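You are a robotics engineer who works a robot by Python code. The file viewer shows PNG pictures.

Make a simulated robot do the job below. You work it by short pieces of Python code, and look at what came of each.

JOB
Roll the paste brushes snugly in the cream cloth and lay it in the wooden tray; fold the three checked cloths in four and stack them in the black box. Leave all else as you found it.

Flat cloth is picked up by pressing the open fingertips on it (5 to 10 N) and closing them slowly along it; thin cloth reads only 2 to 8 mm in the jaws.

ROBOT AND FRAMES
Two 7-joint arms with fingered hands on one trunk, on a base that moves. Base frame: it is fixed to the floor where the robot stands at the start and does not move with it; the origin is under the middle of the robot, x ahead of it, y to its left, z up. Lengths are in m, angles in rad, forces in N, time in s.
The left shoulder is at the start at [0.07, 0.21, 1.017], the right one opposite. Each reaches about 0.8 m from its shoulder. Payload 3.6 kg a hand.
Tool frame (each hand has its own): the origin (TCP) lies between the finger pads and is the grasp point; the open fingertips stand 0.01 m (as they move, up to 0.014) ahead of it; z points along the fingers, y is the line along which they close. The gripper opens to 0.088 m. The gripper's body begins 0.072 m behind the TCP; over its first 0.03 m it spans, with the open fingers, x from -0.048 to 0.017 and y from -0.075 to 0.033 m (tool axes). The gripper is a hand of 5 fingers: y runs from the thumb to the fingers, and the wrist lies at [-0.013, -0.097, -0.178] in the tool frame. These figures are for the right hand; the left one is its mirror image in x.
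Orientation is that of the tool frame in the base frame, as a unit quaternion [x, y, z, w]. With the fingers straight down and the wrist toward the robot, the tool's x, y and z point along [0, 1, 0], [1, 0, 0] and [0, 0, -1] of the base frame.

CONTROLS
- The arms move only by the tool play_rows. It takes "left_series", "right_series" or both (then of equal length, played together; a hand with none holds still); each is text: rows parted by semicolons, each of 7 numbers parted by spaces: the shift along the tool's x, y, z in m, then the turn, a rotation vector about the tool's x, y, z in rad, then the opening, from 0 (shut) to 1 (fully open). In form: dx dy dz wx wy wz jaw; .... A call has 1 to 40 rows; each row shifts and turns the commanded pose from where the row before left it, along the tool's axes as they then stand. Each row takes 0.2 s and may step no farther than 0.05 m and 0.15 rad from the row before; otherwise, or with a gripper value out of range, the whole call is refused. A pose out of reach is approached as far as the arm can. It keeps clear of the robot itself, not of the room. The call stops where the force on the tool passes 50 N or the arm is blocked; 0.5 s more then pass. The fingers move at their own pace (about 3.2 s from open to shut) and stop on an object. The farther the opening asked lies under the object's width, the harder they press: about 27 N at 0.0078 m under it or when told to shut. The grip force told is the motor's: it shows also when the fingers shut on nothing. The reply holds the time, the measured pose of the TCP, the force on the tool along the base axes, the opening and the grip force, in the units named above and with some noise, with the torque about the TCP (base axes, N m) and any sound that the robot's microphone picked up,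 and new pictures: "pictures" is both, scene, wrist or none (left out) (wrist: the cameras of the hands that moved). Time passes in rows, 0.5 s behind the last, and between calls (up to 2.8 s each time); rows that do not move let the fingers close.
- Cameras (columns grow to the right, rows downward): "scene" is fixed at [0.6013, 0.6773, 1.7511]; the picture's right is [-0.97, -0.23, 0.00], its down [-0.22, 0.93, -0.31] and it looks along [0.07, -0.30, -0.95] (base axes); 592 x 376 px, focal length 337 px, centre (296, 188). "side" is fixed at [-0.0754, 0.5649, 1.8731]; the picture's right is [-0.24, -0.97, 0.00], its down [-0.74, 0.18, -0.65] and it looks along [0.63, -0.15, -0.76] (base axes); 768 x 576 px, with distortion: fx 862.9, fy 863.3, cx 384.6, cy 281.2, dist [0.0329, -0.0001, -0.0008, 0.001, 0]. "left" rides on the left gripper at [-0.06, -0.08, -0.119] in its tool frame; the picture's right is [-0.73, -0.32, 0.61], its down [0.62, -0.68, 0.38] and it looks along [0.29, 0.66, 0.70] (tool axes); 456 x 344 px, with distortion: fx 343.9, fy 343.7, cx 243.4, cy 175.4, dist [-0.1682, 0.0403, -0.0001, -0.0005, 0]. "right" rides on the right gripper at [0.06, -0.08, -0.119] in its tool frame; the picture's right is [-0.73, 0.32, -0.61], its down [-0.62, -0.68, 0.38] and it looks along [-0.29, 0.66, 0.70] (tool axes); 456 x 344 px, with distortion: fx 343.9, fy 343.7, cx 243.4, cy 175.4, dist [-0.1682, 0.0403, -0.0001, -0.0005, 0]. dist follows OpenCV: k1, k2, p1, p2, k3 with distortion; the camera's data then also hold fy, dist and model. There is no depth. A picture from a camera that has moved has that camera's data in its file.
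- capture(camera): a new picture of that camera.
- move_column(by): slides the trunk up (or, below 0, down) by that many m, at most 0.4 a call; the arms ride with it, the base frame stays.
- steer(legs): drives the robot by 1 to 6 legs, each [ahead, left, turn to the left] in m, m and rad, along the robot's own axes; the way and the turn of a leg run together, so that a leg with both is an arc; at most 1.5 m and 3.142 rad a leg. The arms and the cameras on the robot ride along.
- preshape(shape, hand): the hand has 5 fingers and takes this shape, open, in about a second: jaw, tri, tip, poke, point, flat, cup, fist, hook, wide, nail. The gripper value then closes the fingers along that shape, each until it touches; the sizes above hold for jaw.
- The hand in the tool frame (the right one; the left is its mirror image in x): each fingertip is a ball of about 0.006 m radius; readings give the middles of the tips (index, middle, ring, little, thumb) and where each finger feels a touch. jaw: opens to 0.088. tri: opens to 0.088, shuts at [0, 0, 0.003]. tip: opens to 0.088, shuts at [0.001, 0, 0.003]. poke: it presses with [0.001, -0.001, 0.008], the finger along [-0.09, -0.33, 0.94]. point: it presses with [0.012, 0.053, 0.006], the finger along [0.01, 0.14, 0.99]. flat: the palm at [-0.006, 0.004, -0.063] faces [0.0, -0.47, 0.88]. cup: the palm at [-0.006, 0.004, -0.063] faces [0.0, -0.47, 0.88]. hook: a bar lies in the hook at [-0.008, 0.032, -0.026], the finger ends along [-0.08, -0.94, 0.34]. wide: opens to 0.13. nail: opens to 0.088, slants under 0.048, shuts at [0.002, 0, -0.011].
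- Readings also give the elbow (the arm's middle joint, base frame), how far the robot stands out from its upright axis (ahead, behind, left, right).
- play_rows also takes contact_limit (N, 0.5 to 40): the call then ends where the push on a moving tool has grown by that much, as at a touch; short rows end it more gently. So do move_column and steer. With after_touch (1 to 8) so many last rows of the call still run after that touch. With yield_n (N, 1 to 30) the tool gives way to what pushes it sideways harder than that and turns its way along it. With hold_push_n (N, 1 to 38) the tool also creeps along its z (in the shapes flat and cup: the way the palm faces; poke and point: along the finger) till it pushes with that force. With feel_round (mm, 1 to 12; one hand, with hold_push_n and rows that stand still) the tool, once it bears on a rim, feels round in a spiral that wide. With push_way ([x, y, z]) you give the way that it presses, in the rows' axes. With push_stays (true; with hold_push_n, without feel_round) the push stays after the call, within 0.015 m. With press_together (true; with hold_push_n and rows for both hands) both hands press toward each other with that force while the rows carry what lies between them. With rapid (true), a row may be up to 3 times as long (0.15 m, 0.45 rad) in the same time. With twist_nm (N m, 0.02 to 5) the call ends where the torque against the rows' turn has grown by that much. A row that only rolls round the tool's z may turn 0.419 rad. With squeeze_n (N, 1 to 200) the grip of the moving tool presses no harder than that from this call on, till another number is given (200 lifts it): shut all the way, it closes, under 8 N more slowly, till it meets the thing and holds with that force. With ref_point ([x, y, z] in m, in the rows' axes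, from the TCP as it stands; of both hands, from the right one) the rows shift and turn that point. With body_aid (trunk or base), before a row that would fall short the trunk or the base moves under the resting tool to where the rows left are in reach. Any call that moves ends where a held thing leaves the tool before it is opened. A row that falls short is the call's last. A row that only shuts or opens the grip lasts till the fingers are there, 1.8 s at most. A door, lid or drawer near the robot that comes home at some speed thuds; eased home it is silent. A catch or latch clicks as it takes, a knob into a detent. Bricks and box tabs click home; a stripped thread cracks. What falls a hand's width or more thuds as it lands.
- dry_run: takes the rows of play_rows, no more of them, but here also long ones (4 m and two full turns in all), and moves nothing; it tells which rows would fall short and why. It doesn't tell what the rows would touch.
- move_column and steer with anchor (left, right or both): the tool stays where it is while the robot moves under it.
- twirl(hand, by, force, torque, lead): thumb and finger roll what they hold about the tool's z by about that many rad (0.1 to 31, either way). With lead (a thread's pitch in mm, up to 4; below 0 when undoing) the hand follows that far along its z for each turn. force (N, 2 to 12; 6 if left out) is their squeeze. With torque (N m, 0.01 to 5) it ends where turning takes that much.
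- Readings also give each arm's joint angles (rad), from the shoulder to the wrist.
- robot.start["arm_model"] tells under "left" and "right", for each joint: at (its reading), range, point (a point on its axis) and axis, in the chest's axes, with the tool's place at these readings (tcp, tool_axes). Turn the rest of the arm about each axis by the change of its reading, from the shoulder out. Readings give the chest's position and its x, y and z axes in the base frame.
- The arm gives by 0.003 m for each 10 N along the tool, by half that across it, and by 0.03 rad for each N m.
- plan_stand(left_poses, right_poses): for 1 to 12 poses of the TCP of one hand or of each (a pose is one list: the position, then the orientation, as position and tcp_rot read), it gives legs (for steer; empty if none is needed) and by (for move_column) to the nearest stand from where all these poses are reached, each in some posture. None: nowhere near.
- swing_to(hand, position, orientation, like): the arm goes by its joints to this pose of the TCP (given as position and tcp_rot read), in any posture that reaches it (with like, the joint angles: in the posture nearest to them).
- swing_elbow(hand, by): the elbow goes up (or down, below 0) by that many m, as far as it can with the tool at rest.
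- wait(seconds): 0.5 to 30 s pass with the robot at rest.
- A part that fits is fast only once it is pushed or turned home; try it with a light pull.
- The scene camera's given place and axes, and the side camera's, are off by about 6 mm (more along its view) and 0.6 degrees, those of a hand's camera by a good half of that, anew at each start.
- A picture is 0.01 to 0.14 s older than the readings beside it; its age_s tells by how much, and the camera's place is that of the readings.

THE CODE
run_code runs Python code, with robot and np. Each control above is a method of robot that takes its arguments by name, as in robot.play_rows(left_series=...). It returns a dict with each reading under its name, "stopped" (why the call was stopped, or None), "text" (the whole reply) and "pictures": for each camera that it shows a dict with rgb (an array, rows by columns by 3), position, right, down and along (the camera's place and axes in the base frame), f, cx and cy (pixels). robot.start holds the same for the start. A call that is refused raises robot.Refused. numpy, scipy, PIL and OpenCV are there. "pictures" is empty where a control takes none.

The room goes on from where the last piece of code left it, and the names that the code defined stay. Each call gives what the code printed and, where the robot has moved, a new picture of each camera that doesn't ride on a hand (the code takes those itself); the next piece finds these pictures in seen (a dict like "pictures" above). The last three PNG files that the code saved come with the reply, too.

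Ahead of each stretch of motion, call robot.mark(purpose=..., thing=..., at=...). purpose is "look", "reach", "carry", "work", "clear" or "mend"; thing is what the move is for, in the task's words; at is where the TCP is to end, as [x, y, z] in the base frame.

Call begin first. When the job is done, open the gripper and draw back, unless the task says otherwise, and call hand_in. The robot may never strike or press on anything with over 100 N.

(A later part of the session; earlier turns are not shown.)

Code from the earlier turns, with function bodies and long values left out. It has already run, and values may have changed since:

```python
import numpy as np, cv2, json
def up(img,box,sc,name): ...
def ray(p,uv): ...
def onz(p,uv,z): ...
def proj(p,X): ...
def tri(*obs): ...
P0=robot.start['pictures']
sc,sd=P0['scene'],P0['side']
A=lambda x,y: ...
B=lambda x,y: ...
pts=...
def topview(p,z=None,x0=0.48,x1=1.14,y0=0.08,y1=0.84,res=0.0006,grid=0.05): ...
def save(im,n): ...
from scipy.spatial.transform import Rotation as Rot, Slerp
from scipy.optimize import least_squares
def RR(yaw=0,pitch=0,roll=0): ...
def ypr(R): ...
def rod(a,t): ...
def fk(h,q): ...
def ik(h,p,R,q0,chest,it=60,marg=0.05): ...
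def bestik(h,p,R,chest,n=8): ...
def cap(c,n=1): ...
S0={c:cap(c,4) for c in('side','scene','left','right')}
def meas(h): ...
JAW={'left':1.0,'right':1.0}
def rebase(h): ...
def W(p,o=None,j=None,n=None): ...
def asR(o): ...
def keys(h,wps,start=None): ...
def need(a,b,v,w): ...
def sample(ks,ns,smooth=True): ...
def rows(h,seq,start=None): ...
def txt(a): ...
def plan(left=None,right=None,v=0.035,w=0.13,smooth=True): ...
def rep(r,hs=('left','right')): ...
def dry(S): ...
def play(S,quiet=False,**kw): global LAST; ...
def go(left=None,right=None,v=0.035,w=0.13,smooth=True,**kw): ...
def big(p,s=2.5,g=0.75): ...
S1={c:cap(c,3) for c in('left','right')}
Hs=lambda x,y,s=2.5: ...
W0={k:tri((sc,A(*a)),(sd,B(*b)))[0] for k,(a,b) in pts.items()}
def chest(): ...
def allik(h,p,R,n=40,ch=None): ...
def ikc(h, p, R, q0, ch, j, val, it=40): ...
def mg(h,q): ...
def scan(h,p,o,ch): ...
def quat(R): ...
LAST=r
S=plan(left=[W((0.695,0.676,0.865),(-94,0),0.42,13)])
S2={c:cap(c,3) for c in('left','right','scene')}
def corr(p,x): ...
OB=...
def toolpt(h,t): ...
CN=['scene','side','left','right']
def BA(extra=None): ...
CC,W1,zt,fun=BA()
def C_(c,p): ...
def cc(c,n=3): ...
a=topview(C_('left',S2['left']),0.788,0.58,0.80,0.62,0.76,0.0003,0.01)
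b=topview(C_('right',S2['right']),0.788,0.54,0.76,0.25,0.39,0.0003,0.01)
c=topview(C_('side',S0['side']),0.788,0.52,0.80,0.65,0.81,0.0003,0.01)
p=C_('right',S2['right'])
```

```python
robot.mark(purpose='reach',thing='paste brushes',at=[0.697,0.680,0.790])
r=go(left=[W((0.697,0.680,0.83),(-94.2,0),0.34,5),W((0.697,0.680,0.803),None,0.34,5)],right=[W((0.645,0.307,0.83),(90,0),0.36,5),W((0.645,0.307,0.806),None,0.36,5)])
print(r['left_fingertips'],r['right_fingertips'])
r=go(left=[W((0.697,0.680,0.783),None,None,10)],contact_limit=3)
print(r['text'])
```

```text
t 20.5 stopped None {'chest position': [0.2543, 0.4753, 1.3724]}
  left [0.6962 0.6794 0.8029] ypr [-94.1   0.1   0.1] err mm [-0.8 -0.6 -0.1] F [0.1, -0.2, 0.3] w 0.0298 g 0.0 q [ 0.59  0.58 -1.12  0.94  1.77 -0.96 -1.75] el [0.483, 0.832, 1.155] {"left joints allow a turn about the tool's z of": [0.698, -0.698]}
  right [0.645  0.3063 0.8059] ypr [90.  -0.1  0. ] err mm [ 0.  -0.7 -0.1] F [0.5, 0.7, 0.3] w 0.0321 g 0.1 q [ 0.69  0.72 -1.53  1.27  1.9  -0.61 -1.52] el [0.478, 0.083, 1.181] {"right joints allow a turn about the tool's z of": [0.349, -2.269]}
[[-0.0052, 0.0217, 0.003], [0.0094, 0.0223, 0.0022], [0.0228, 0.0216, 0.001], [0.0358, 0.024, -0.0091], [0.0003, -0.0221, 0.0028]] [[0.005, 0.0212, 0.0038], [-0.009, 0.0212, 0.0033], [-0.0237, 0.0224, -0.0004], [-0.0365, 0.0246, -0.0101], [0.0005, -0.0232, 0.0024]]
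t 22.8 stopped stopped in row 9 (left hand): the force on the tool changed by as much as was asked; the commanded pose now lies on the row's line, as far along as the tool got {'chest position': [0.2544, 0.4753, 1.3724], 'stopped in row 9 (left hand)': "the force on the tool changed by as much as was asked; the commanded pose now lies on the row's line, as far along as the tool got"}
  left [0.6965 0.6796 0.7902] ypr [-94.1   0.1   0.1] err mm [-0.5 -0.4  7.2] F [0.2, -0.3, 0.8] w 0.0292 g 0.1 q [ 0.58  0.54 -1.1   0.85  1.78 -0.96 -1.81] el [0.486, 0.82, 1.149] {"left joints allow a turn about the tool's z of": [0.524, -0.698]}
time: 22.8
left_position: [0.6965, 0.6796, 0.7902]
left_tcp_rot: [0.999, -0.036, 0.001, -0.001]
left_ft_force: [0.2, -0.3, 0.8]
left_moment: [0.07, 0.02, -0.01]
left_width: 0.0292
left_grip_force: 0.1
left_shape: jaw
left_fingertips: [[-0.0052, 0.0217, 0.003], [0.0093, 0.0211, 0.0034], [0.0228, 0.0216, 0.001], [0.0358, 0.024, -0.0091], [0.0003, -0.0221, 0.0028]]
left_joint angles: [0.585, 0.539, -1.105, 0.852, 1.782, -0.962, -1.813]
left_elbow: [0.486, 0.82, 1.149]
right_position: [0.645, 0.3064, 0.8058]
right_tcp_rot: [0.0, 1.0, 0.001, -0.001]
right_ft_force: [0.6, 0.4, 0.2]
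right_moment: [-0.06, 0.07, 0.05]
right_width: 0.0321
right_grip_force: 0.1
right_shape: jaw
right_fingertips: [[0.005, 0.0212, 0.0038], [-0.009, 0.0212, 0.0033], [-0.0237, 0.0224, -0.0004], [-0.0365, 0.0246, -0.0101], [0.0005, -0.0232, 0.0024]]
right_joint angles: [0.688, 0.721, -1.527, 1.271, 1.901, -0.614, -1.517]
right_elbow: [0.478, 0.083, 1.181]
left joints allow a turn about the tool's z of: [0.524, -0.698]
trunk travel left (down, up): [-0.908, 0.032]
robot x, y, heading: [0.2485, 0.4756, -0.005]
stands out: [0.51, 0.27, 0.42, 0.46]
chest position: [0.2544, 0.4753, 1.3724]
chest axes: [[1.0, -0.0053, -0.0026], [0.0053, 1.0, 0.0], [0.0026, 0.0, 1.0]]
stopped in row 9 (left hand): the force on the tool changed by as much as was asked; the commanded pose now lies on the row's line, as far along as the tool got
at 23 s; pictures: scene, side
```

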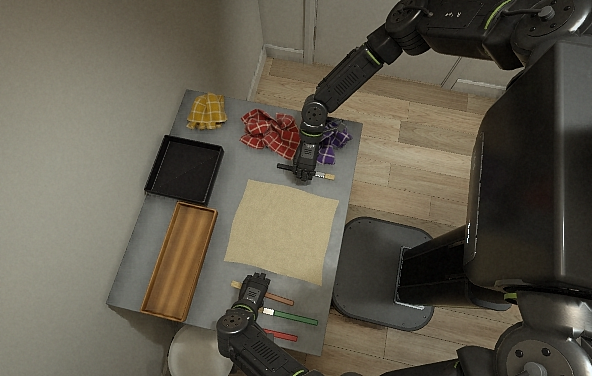

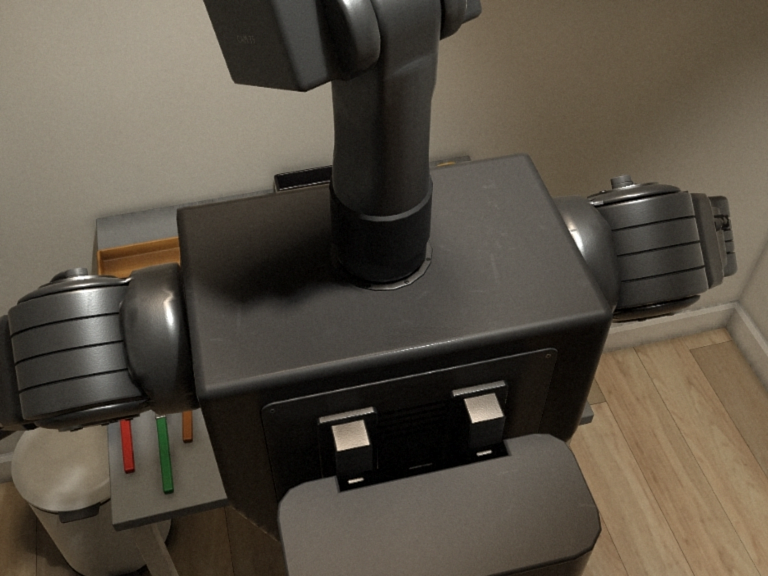

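```python
ZT=0.7805
r=go(left=[W(None,None,0.34,3),W(None,None,0.0,4),W(None,None,0.0,3)],right=[W((0.645,0.307,0.7906),None,0.34,3),W(None,None,0.0,4),W(None,None,0.0,3)],squeeze_n=12)
print(r['left_fingertips'],r['right_fingertips'])
def both(n=2,s=1.6):
    global PL,PR
    PL,PR=cc('left',n),cc('right',n);save(np.hstack([big(PL,s),big(PR,s)]),'a.png')
both()
```

```text
t 26.3 stopped None {'chest position': [0.2543, 0.4753, 1.3724]}
  left [0.6963 0.6795 0.7902] ypr [-94.1   0.1   0.1] err mm [-0.2 -0.1  0. ] F [0.0, -0.2, 0.6] w 0.0153 g 11.7 q [ 0.58  0.54 -1.1   0.85  1.78 -0.96 -1.81] el [0.486, 0.82, 1.149] {'left_mean force': [0.04, -0.21, 0.65], 'left_touch': [[-0.005, 0.0104, 0.003], [0.0096, 0.0085, 0.0018], [0.0225, 0.0077, 0.0003], None, [-0.0011, -0.0065, 0.0021]], "left joints allow a turn about the tool's z of": [0.524, -0.698]}
  right [0.645  0.306  0.7907] ypr [90.  -0.1  0.1] err mm [ 0.  -1.   0.1] F [0.2, 0.6, 0.4] w 0.0164 g 12.1 q [ 0.66  0.68 -1.5   1.19  1.93 -0.62 -1.58] el [0.477, 0.093, 1.17] {'right_mean force': [0.26, 0.58, 0.29], 'right_touch': [[0.006, 0.0088, 0.0035], [-0.0096, 0.0081, 0.002], [-0.0223, 0.0074, -0.0003], None, [0.0005, -0.0072, 0.0016]], "right joints allow a turn about the tool's z of": [0.349, -2.269]}
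[[-0.0039, 0.014, 0.0025], [0.0083, 0.0136, 0.0035], [0.0238, 0.0113, 0.0004], [0.0362, 0.0123, -0.0092], [-0.0014, -0.0113, 0.0022]] [[0.005, 0.0133, 0.0032], [-0.0094, 0.0136, 0.002], [-0.0233, 0.0117, 0.0002], [-0.0354, 0.0103, -0.0105], [0.0007, -0.0115, 0.001]]
at 26 s; pictures: scene, side, a.png
```

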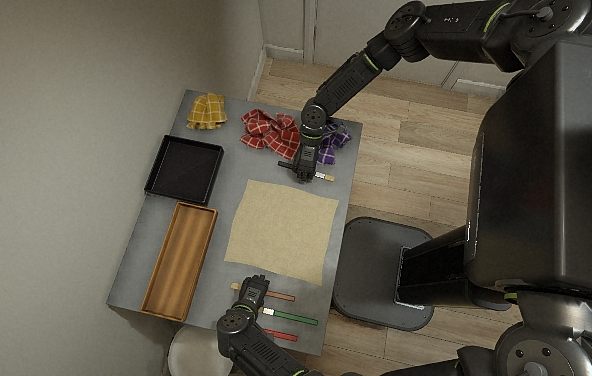

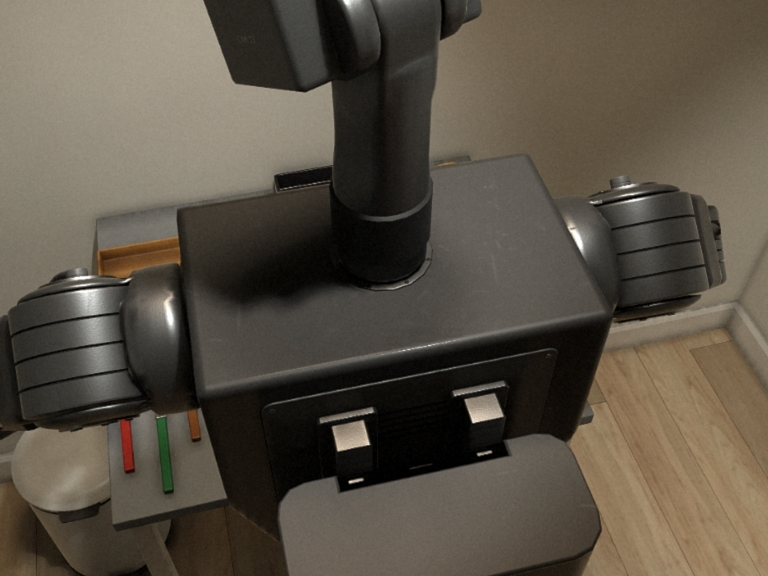

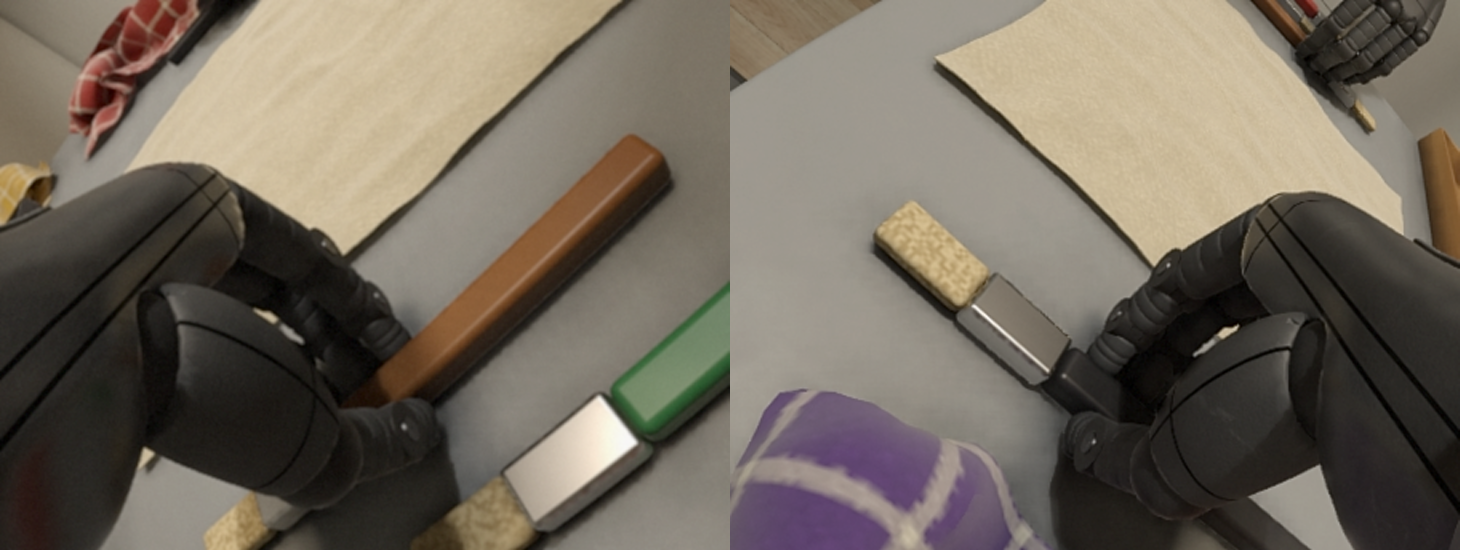

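```python
a=topview(PL,0.7895,0.58,0.80,0.62,0.76,0.0003,0.01);b=topview(PR,0.7895,0.54,0.76,0.25,0.39,0.0003,0.01)
save(np.hstack([a,b]),'b.png')
G0=(PL,PR,meas('left'),meas('right'))
robot.mark(purpose='carry',thing='paste brushes',at=[0.658,0.51,0.83])
r=go(left=[W((0.6965,0.680,0.80),None,None,2),W((0.69,0.68,0.85),None,None,3),W((0.66,0.70,0.87),(-45,0),None,10)],
     right=[W((0.645,0.307,0.80),None,None,2),W((0.647,0.33,0.84),(83,0),None,3),W((0.658,0.51,0.825),(5,0),None,11)])
both()
```

```text
t 30.2 stopped None {'chest position': [0.2533, 0.4769, 1.3727]}
  left [0.6594 0.7008 0.8704] ypr [-45.1   0.   -0.1] err mm [-0.6  0.8  0.4] F [0.0, -0.3, 0.1] w 0.0153 g 11.8 q [ 0.3   0.99 -1.03  1.72  0.93 -0.47 -0.13] el [0.394, 0.927, 1.196] {'left_touch': [[-0.0044, 0.0097, 0.0027], [0.0094, 0.009, 0.0031], [0.0231, 0.0082, -0.0004], None, [0.0011, -0.0067, 0.0021]], "left joints allow a turn about the tool's z of": [3.142, -1.92]}
  right [0.6578 0.5103 0.8255] ypr [ 4.9 -0.1  0.2] err mm [-0.2  0.3  0.5] F [0.0, -0.2, -0.3] w 0.0149 g 11.9 q [ 0.17  0.09 -0.98  1.41 -0.36 -1.04  1.04] el [0.387, 0.262, 1.072] {'right_touch': [[0.0051, 0.0087, 0.0017], [-0.009, 0.0084, 0.0019], [-0.0226, 0.0073, 0.0004], None, [-0.0002, -0.0084, 0.002]], "right joints allow a turn about the tool's z of": [0.524, -2.443]}
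at 30 s; pictures: scene, side, b.png, a.png
```

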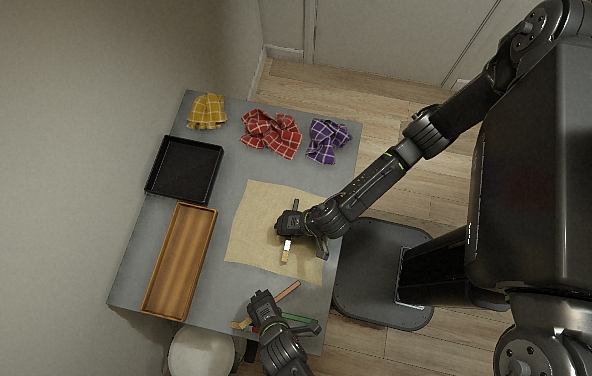

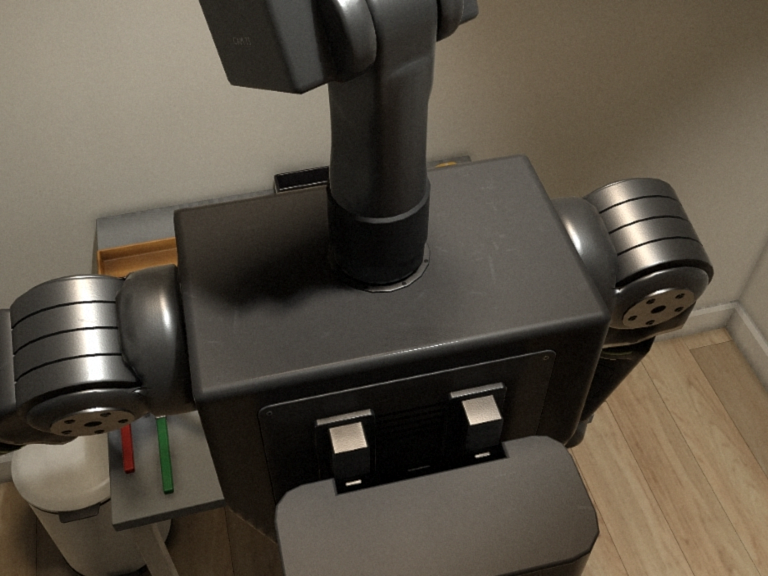

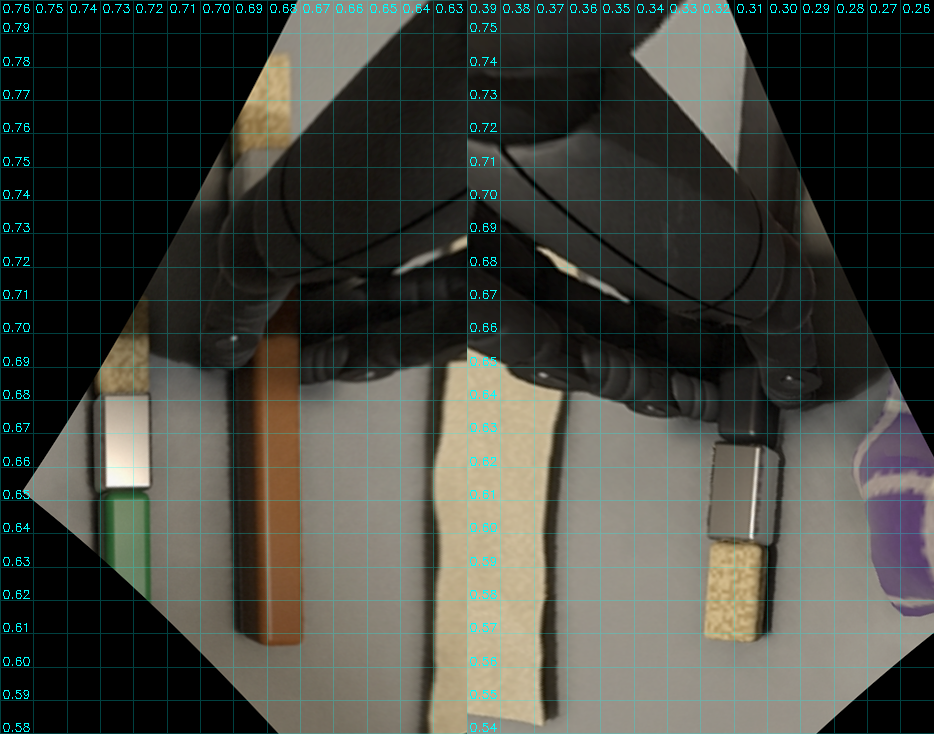

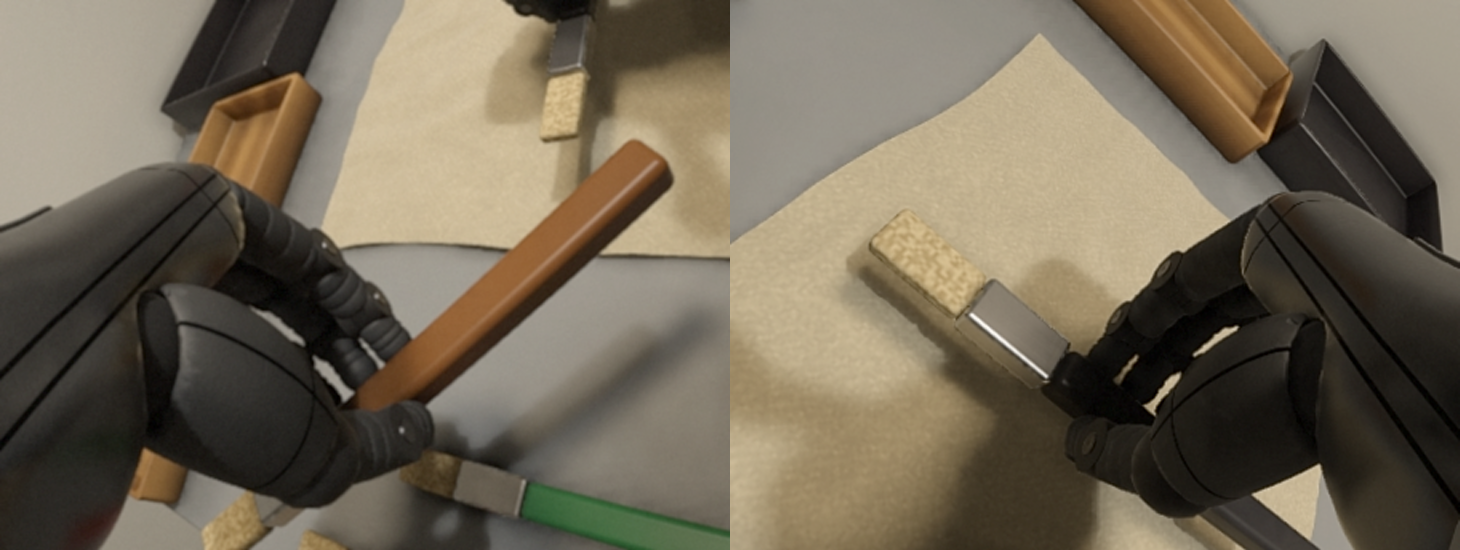

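```python
PS=cc('scene',3)
a=topview(PR,0.8245,0.60,0.72,0.38,0.62,0.0003,0.01);b=topview(PS,0.8245,0.60,0.72,0.38,0.62,0.0003,0.01);c=topview(PL,0.8245,0.60,0.72,0.38,0.62,0.0003,0.01)
save(np.vstack([a,b,c]),'a.png')
def intool(h,p,uv,zt):
    P,R=meas(h);o=R.T@(p['position']-P);d=R.T@ray(p,uv);return o+d*(zt-o[2])/d[2]
print('orange',[intool('left',PL,Hs(*u,1.6),0.0005) for u in[(632,140),(660,163),(215,515),(238,545)]])
print('black',[intool('right',PR,Hs(u[0]-730,u[1],1.6),0.0005) for u in[(905,208),(869,243),(986,283),(957,317)]])
```

```text
orange [array([-0.0883,  0.0146,  0.0005]), array([-0.0886,  0.0039,  0.0005]), array([0.0781, 0.0031, 0.0005]), array([ 0.0696, -0.0109,  0.0005])]
black [array([0.0762, 0.01  , 0.0005]), array([ 0.0768, -0.0049,  0.0005]), array([0.0474, 0.0076, 0.0005]), array([ 0.0486, -0.0061,  0.0005])]
at 30 s; pictures: a.png
```

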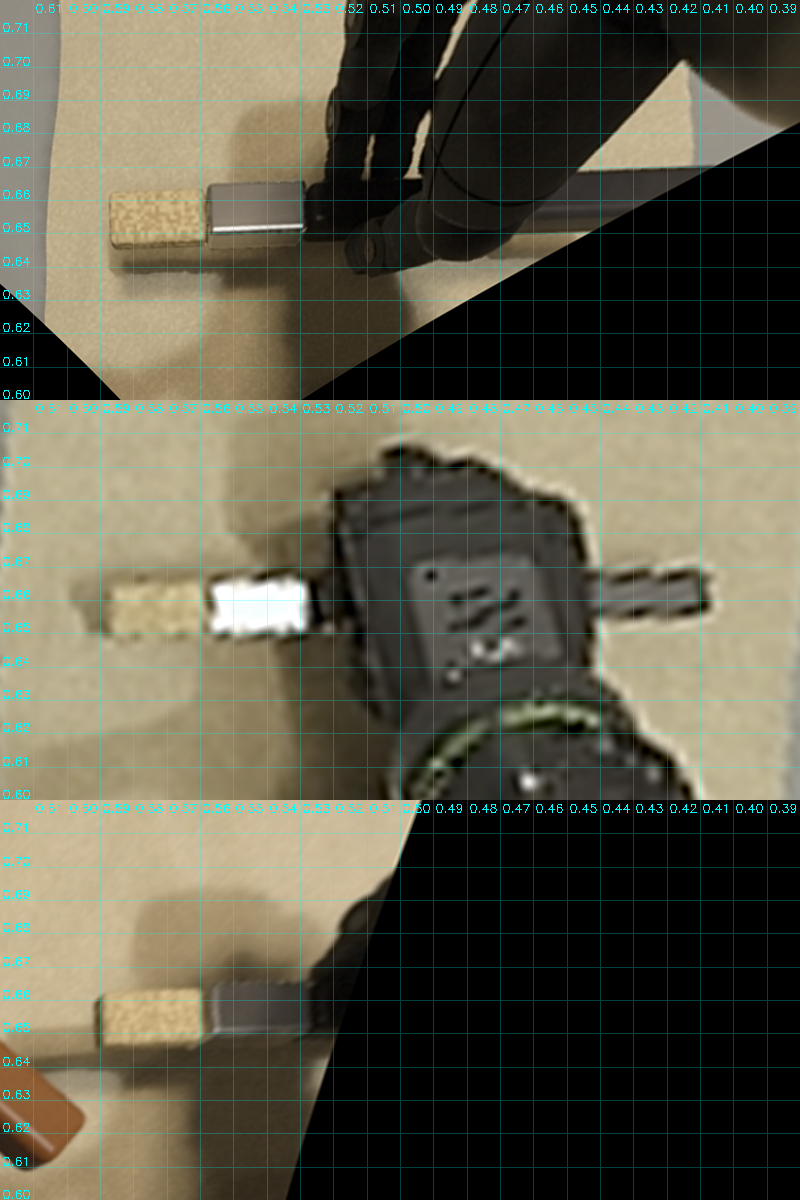

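```python
robot.mark(purpose='carry',thing='paste brushes',at=[0.658,0.510,0.794])
r=go(right=[W((0.658,0.510,0.802),(2.5,0),None,3),W((0.658,0.510,0.7942),None,None,3),W(None,None,None,1)])
JAW['right']=0.2
r=go(right=[W(None,None,0.28,1),W(None,None,0.28,1)])
robot.mark(purpose='carry',thing='paste brushes',at=[0.640,0.497,0.82])
S=plan(right=[W((0.658,0.505,0.83),None,None,3),W((0.62,0.39,0.87),(25,0),0.4,5),W((0.59,0.30,0.87),(45,0),0.45,5),W(None,None,None,3)],
       left=[W(None,None,None,3),W((0.65,0.65,0.865),(-30,0),None,5),W((0.642,0.54,0.84),(-10,0),None,5),W((0.640,0.497,0.822),(-5,0),None,3)])
dry(S)
```

```text
t 31.6 stopped None {'chest position': [0.2532, 0.4771, 1.3727]}
  right [0.6577 0.5099 0.7953] ypr [2.4 0.  0. ] err mm [-0.3 -0.1  1.1] F [0.4, 0.4, 0.1] w 0.0149 g 12.1 q [ 0.17  0.04 -0.97  1.26 -0.43 -0.96  1.13] el [0.388, 0.277, 1.073] {'right_touch': [[0.005, 0.0096, 0.0031], [-0.0088, 0.0083, 0.0023], [-0.0232, 0.0077, -0.0001], None, [0.0001, -0.008, 0.0023]], "right joints allow a turn about the tool's z of": [0.349, -1.047]}
t 33.0 stopped None {'chest position': [0.2532, 0.4771, 1.3727]}
  right [0.6576 0.5105 0.7947] ypr [2.4 0.  0. ] err mm [-0.4  0.5  0.5] F [0.5, 0.4, 0.5] w 0.0241 g 0.1 q [ 0.17  0.04 -0.97  1.25 -0.43 -0.96  1.13] el [0.388, 0.277, 1.073] {'right_mean force': [0.34, 0.38, 0.37], "right joints allow a turn about the tool's z of": [0.349, -1.047]}
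dry: every row is in reach
left fingertips at the last pose, as now bent (base frame): [[0.653, 0.492, 0.819], [0.654, 0.505, 0.819], [0.653, 0.519, 0.822], [0.654, 0.532, 0.832], [0.628, 0.498, 0.82]]
right fingertips at the last pose, as now bent (base frame): [[0.599, 0.316, 0.867], [0.609, 0.306, 0.867], [0.62, 0.297, 0.869], [0.629, 0.288, 0.88], [0.576, 0.286, 0.868]]
at 33 s; pictures: scene, side
```

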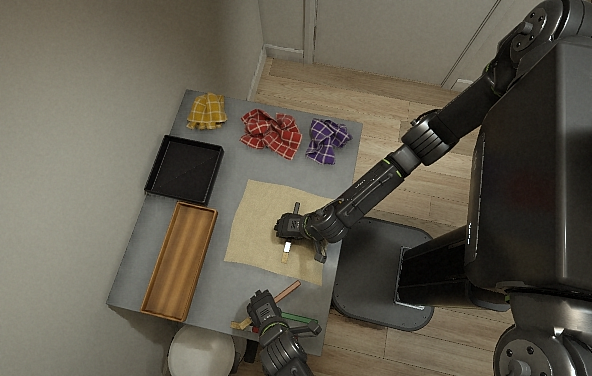

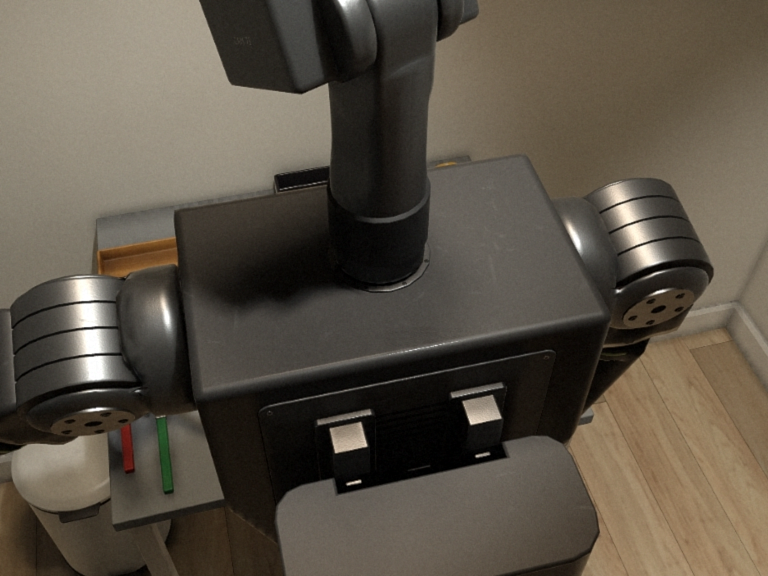

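```python
r=play(S)
PL,PR,PS=cc('left'),cc('right'),cc('scene')
def tv3(z,box=(0.60,0.70,0.38,0.62),cams=None,res=0.0003,grid=0.01): return np.vstack([topview(p,z,*box,res,grid) for p in (cams or(PL,PR,PS))])
save(np.hstack([tv3(0.7925),tv3(0.821)]),'b.png')
save(np.hstack([big(PL,1.6),big(PR,1.6)]),'a.png')
```

```text
t 37.6 stopped None {'chest position': [0.2527, 0.474, 1.3721]}
  left [0.6394 0.497  0.8222] ypr [-5.2 -0.1  0.1] err mm [-0.6  0.   0.2] F [-0.3, 0.2, 0.5] w 0.0147 g 11.8 q [-0.04  0.14 -0.74  1.58 -0.39 -0.96  0.83] el [0.33, 0.71, 1.065] {'left_touch': [[-0.0058, 0.0099, 0.0027], [0.009, 0.0086, 0.0031], [0.0216, 0.0089, 0.0008], None, [-0.0005, -0.0074, 0.0019]], "left joints allow a turn about the tool's z of": [3.84, -0.524]}
  right [0.5902 0.2995 0.8704] ypr [45.2  0.   0.1] err mm [ 0.2 -0.5  0.4] F [0.6, 0.8, -0.1] w 0.0389 g 0.0 q [ 0.24  1.   -1.14  1.93  0.41 -0.51  0.37] el [0.374, 0.02, 1.192] {"right joints allow a turn about the tool's z of": [1.745, -0.349]}
at 38 s; pictures: scene, side, b.png, a.png
```

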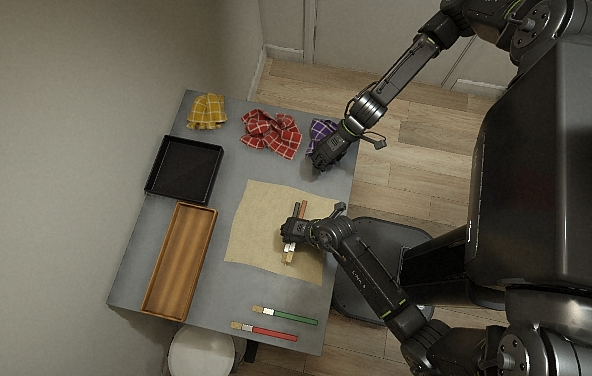

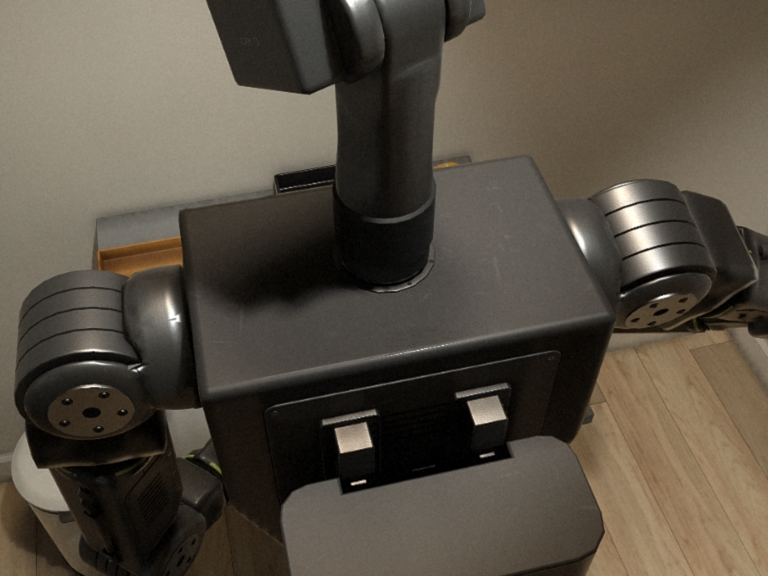

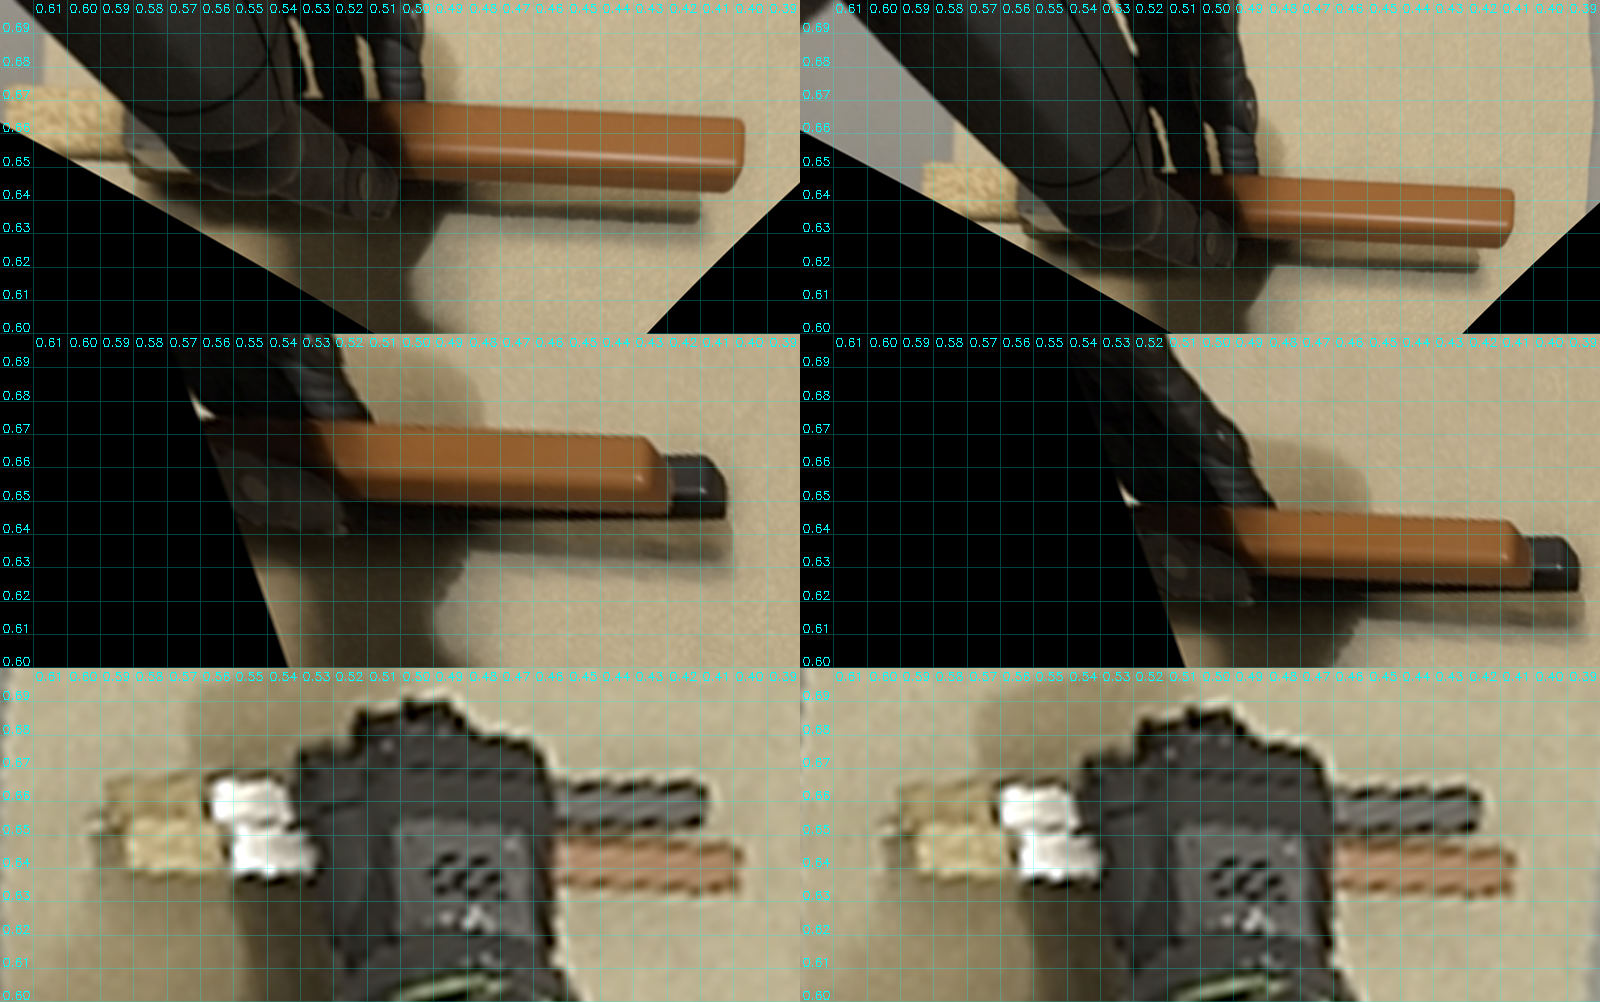

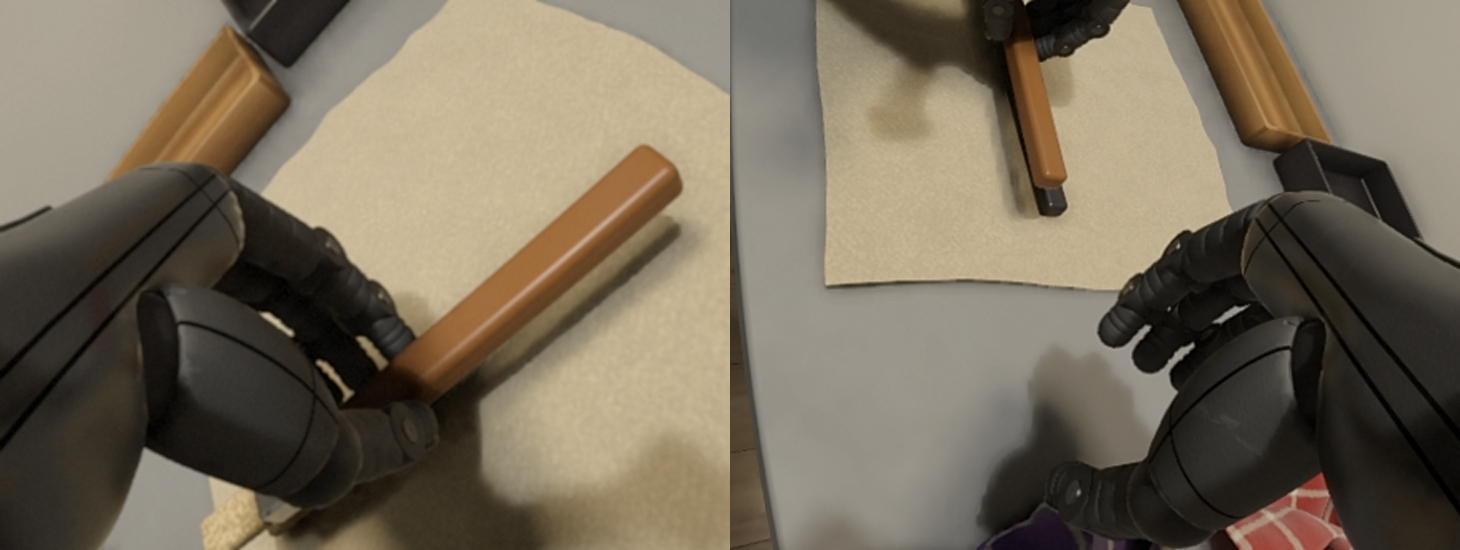

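```python
robot.mark(purpose='carry',thing='paste brushes',at=[0.641,0.499,0.802])
r=go(left=[W((0.6412,0.499,0.808),(-3.8,0),None,2),W((0.6412,0.499,0.8025),None,None,3)])
JAW['left']=0.2
r=go(left=[W(None,None,0.25,1),W(None,None,0.25,1)])
robot.mark(purpose='reach',thing='paste brushes',at=[0.625,0.720,0.82])
r=go(left=[W((0.6412,0.499,0.83),None,None,2),W((0.635,0.62,0.86),(-45,0),0.34,6),W((0.625,0.720,0.83),(-89,0),None,7)])
PL,PR,PS=cc('left'),cc('right'),cc('scene')
save(tv3(0.7925,cams=(PR,PS)),'b.png');save(np.hstack([big(PL,1.6),big(PR,1.6)]),'a.png')
save(topview(PL,0.7895,0.52,0.76,0.68,0.80,0.0003,0.01),'c.png')
```

```text
t 39.0 stopped None {'chest position': [0.2527, 0.4739, 1.3721]}
  left [0.6402 0.499  0.8023] ypr [-4.1  0.   0.2] err mm [-1.   0.  -0.2] F [-0.2, 0.0, 0.3] w 0.0147 g 11.8 q [-0.04  0.12 -0.73  1.49 -0.42 -0.9   0.87] el [0.332, 0.703, 1.065] {'left_touch': [[-0.0053, 0.0096, 0.0036], [0.0093, 0.009, 0.0028], [0.0224, 0.0092, 0.0002], None, [0.0002, -0.0077, 0.002]], "left joints allow a turn about the tool's z of": [2.967, -0.524]}
t 40.5 stopped None {'chest position': [0.2527, 0.4739, 1.3721]}
  left [0.6403 0.499  0.8024] ypr [-4.1  0.   0.2] err mm [-0.9  0.  -0.1] F [-0.1, 0.2, 0.5] w 0.0227 g 0.0 q [-0.04  0.12 -0.73  1.49 -0.42 -0.9   0.87] el [0.332, 0.703, 1.065] {'left_mean force': [-0.18, 0.18, 0.28], "left joints allow a turn about the tool's z of": [2.967, -0.524]}
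t 44.2 stopped None {'chest position': [0.2532, 0.4754, 1.3727]}
  left [0.6241 0.7207 0.8303] ypr [-89.2  -0.1  -0.1] err mm [-0.9  0.7  0.3] F [-0.1, -0.2, -0.1] w 0.03 g 0.0 q [ 0.52  0.93 -1.28  1.39  1.88 -0.73 -1.61] el [0.433, 0.914, 1.199] {"left joints allow a turn about the tool's z of": [2.793, -0.524]}
at 44 s; pictures: scene, side, b.png, a.png, c.png
```

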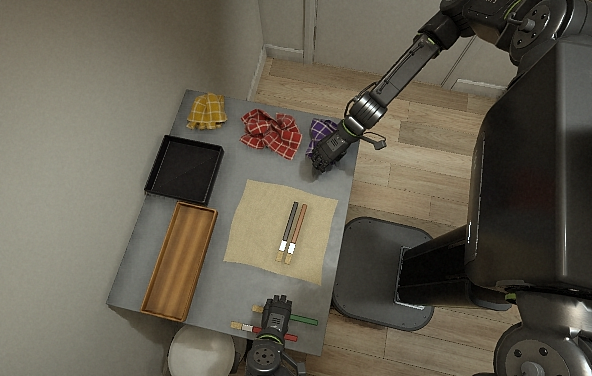

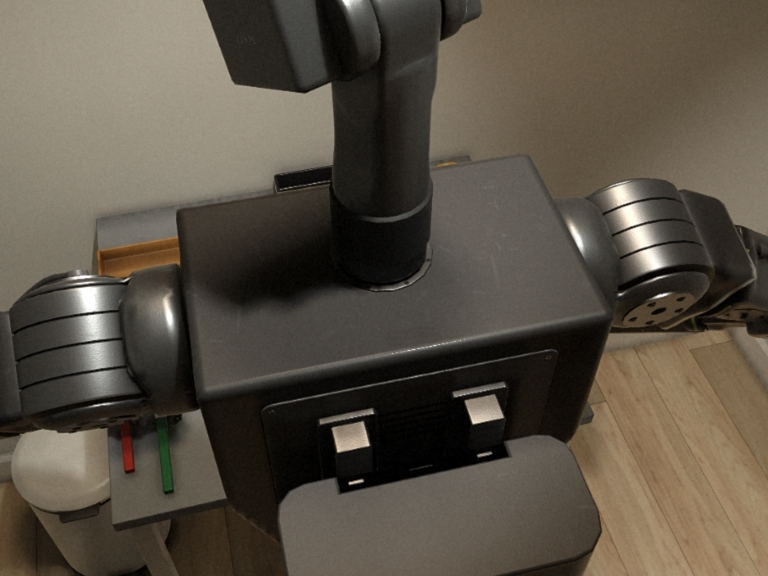

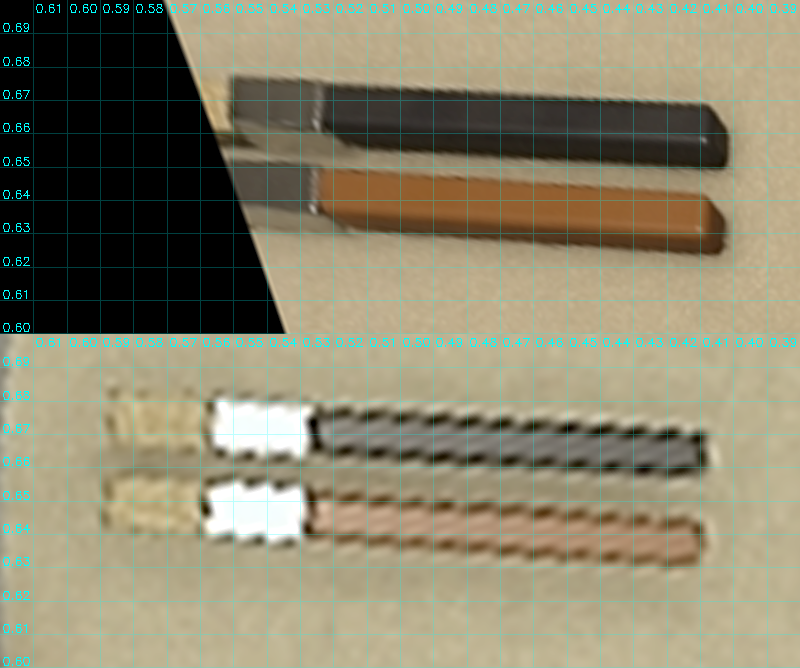

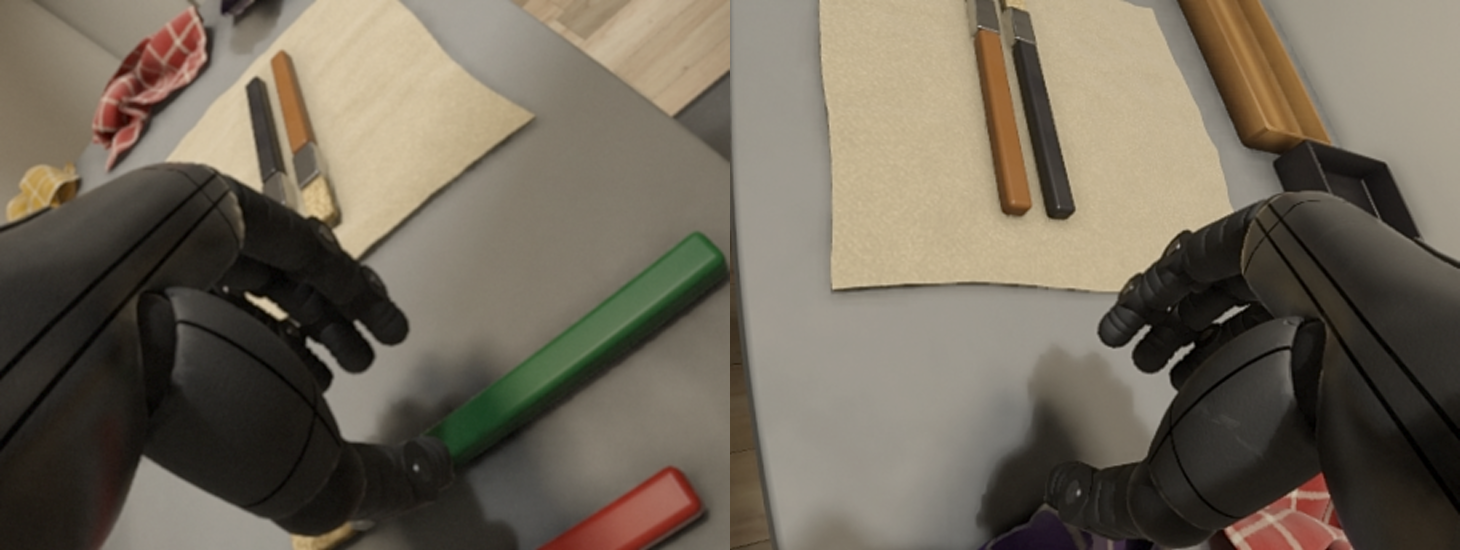

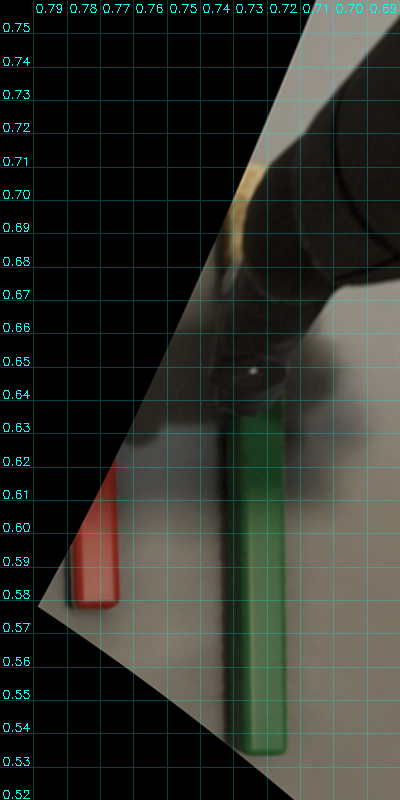

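```python
robot.mark(purpose='work',thing='paste brushes',at=[0.654,0.515,0.796])
S=plan(right=[W((0.635,0.45,0.85),(12,0),0.62,6),W((0.654,0.515,0.825),(-2,0),0.62,4),W((0.654,0.515,0.7965),None,0.62,4),W(None,None,0.62,1)],
       left=[W(None,None,None,6),W((0.6245,0.7208,0.82),(-89.3,0),0.34,4),W((0.6245,0.7208,0.7903),None,None,4),W(None,None,None,1)])
r=play(S)
r=go(right=[W(None,None,0.33,5),W(None,None,0.33,1)],left=[W(None,None,0.0,4),W(None,None,0,2)],squeeze_n=10)
PL,PR,PS=cc('left'),cc('right'),cc('scene')
save(tv3(0.7935,cams=(PR,PS)),'b.png');save(np.hstack([big(PL,1.6),big(PR,1.6)]),'a.png')
```

```text
t 48.3 stopped None {'chest position': [0.2533, 0.4771, 1.372]}
  left [0.6243 0.721  0.7901] ypr [-89.2   0.   -0.1] err mm [-0.2  0.2 -0.2] F [0.2, -0.1, 0.4] w 0.03 g 0.0 q [ 0.48  0.82 -1.25  1.2   1.92 -0.74 -1.74] el [0.436, 0.89, 1.172] {"left joints allow a turn about the tool's z of": [2.269, -0.524]}
  right [0.6536 0.5151 0.797 ] ypr [-1.9  0.1  0.1] err mm [-0.4  0.1  0.5] F [0.1, 0.2, -0.2] w 0.0529 g 0.1 q [ 0.14 -0.01 -0.93  1.25 -0.5  -1.01  1.18] el [0.38, 0.29, 1.071] {"right joints allow a turn about the tool's z of": [0.175, -1.222]}
t 51.6 stopped None {'chest position': [0.2534, 0.4771, 1.372]}
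  left [0.6243 0.7209 0.79  ] ypr [-89.2   0.   -0.1] err mm [-0.2  0.1 -0.3] F [0.2, 0.0, 0.4] w 0.0151 g 10.3 q [ 0.48  0.82 -1.25  1.2   1.92 -0.74 -1.74] el [0.436, 0.89, 1.172] {'left_mean force': [0.21, 0.03, 0.4], 'left_touch': [[-0.0055, 0.0087, 0.003], [0.0093, 0.0078, 0.0018], [0.0228, 0.0067, 0.0], None, [0.0007, -0.0083, 0.0019]], "left joints allow a turn about the tool's z of": [2.269, -0.524]}
  right [0.6537 0.5152 0.797 ] ypr [-1.9  0.1  0.1] err mm [-0.3  0.2  0.5] F [0.4, 0.3, 0.4] w 0.0277 g 0.0 q [ 0.14 -0.01 -0.93  1.25 -0.5  -1.01  1.18] el [0.38, 0.29, 1.071] {'right_mean force': [0.22, 0.25, 0.33], 'right_touch': [[0.005, 0.0145, 0.0046], [-0.0093, 0.0158, 0.0039], None, None, [0.0004, -0.0169, 0.0036]], "right joints allow a turn about the tool's z of": [0.175, -1.222]}
at 52 s; pictures: scene, side, b.png, a.png
```

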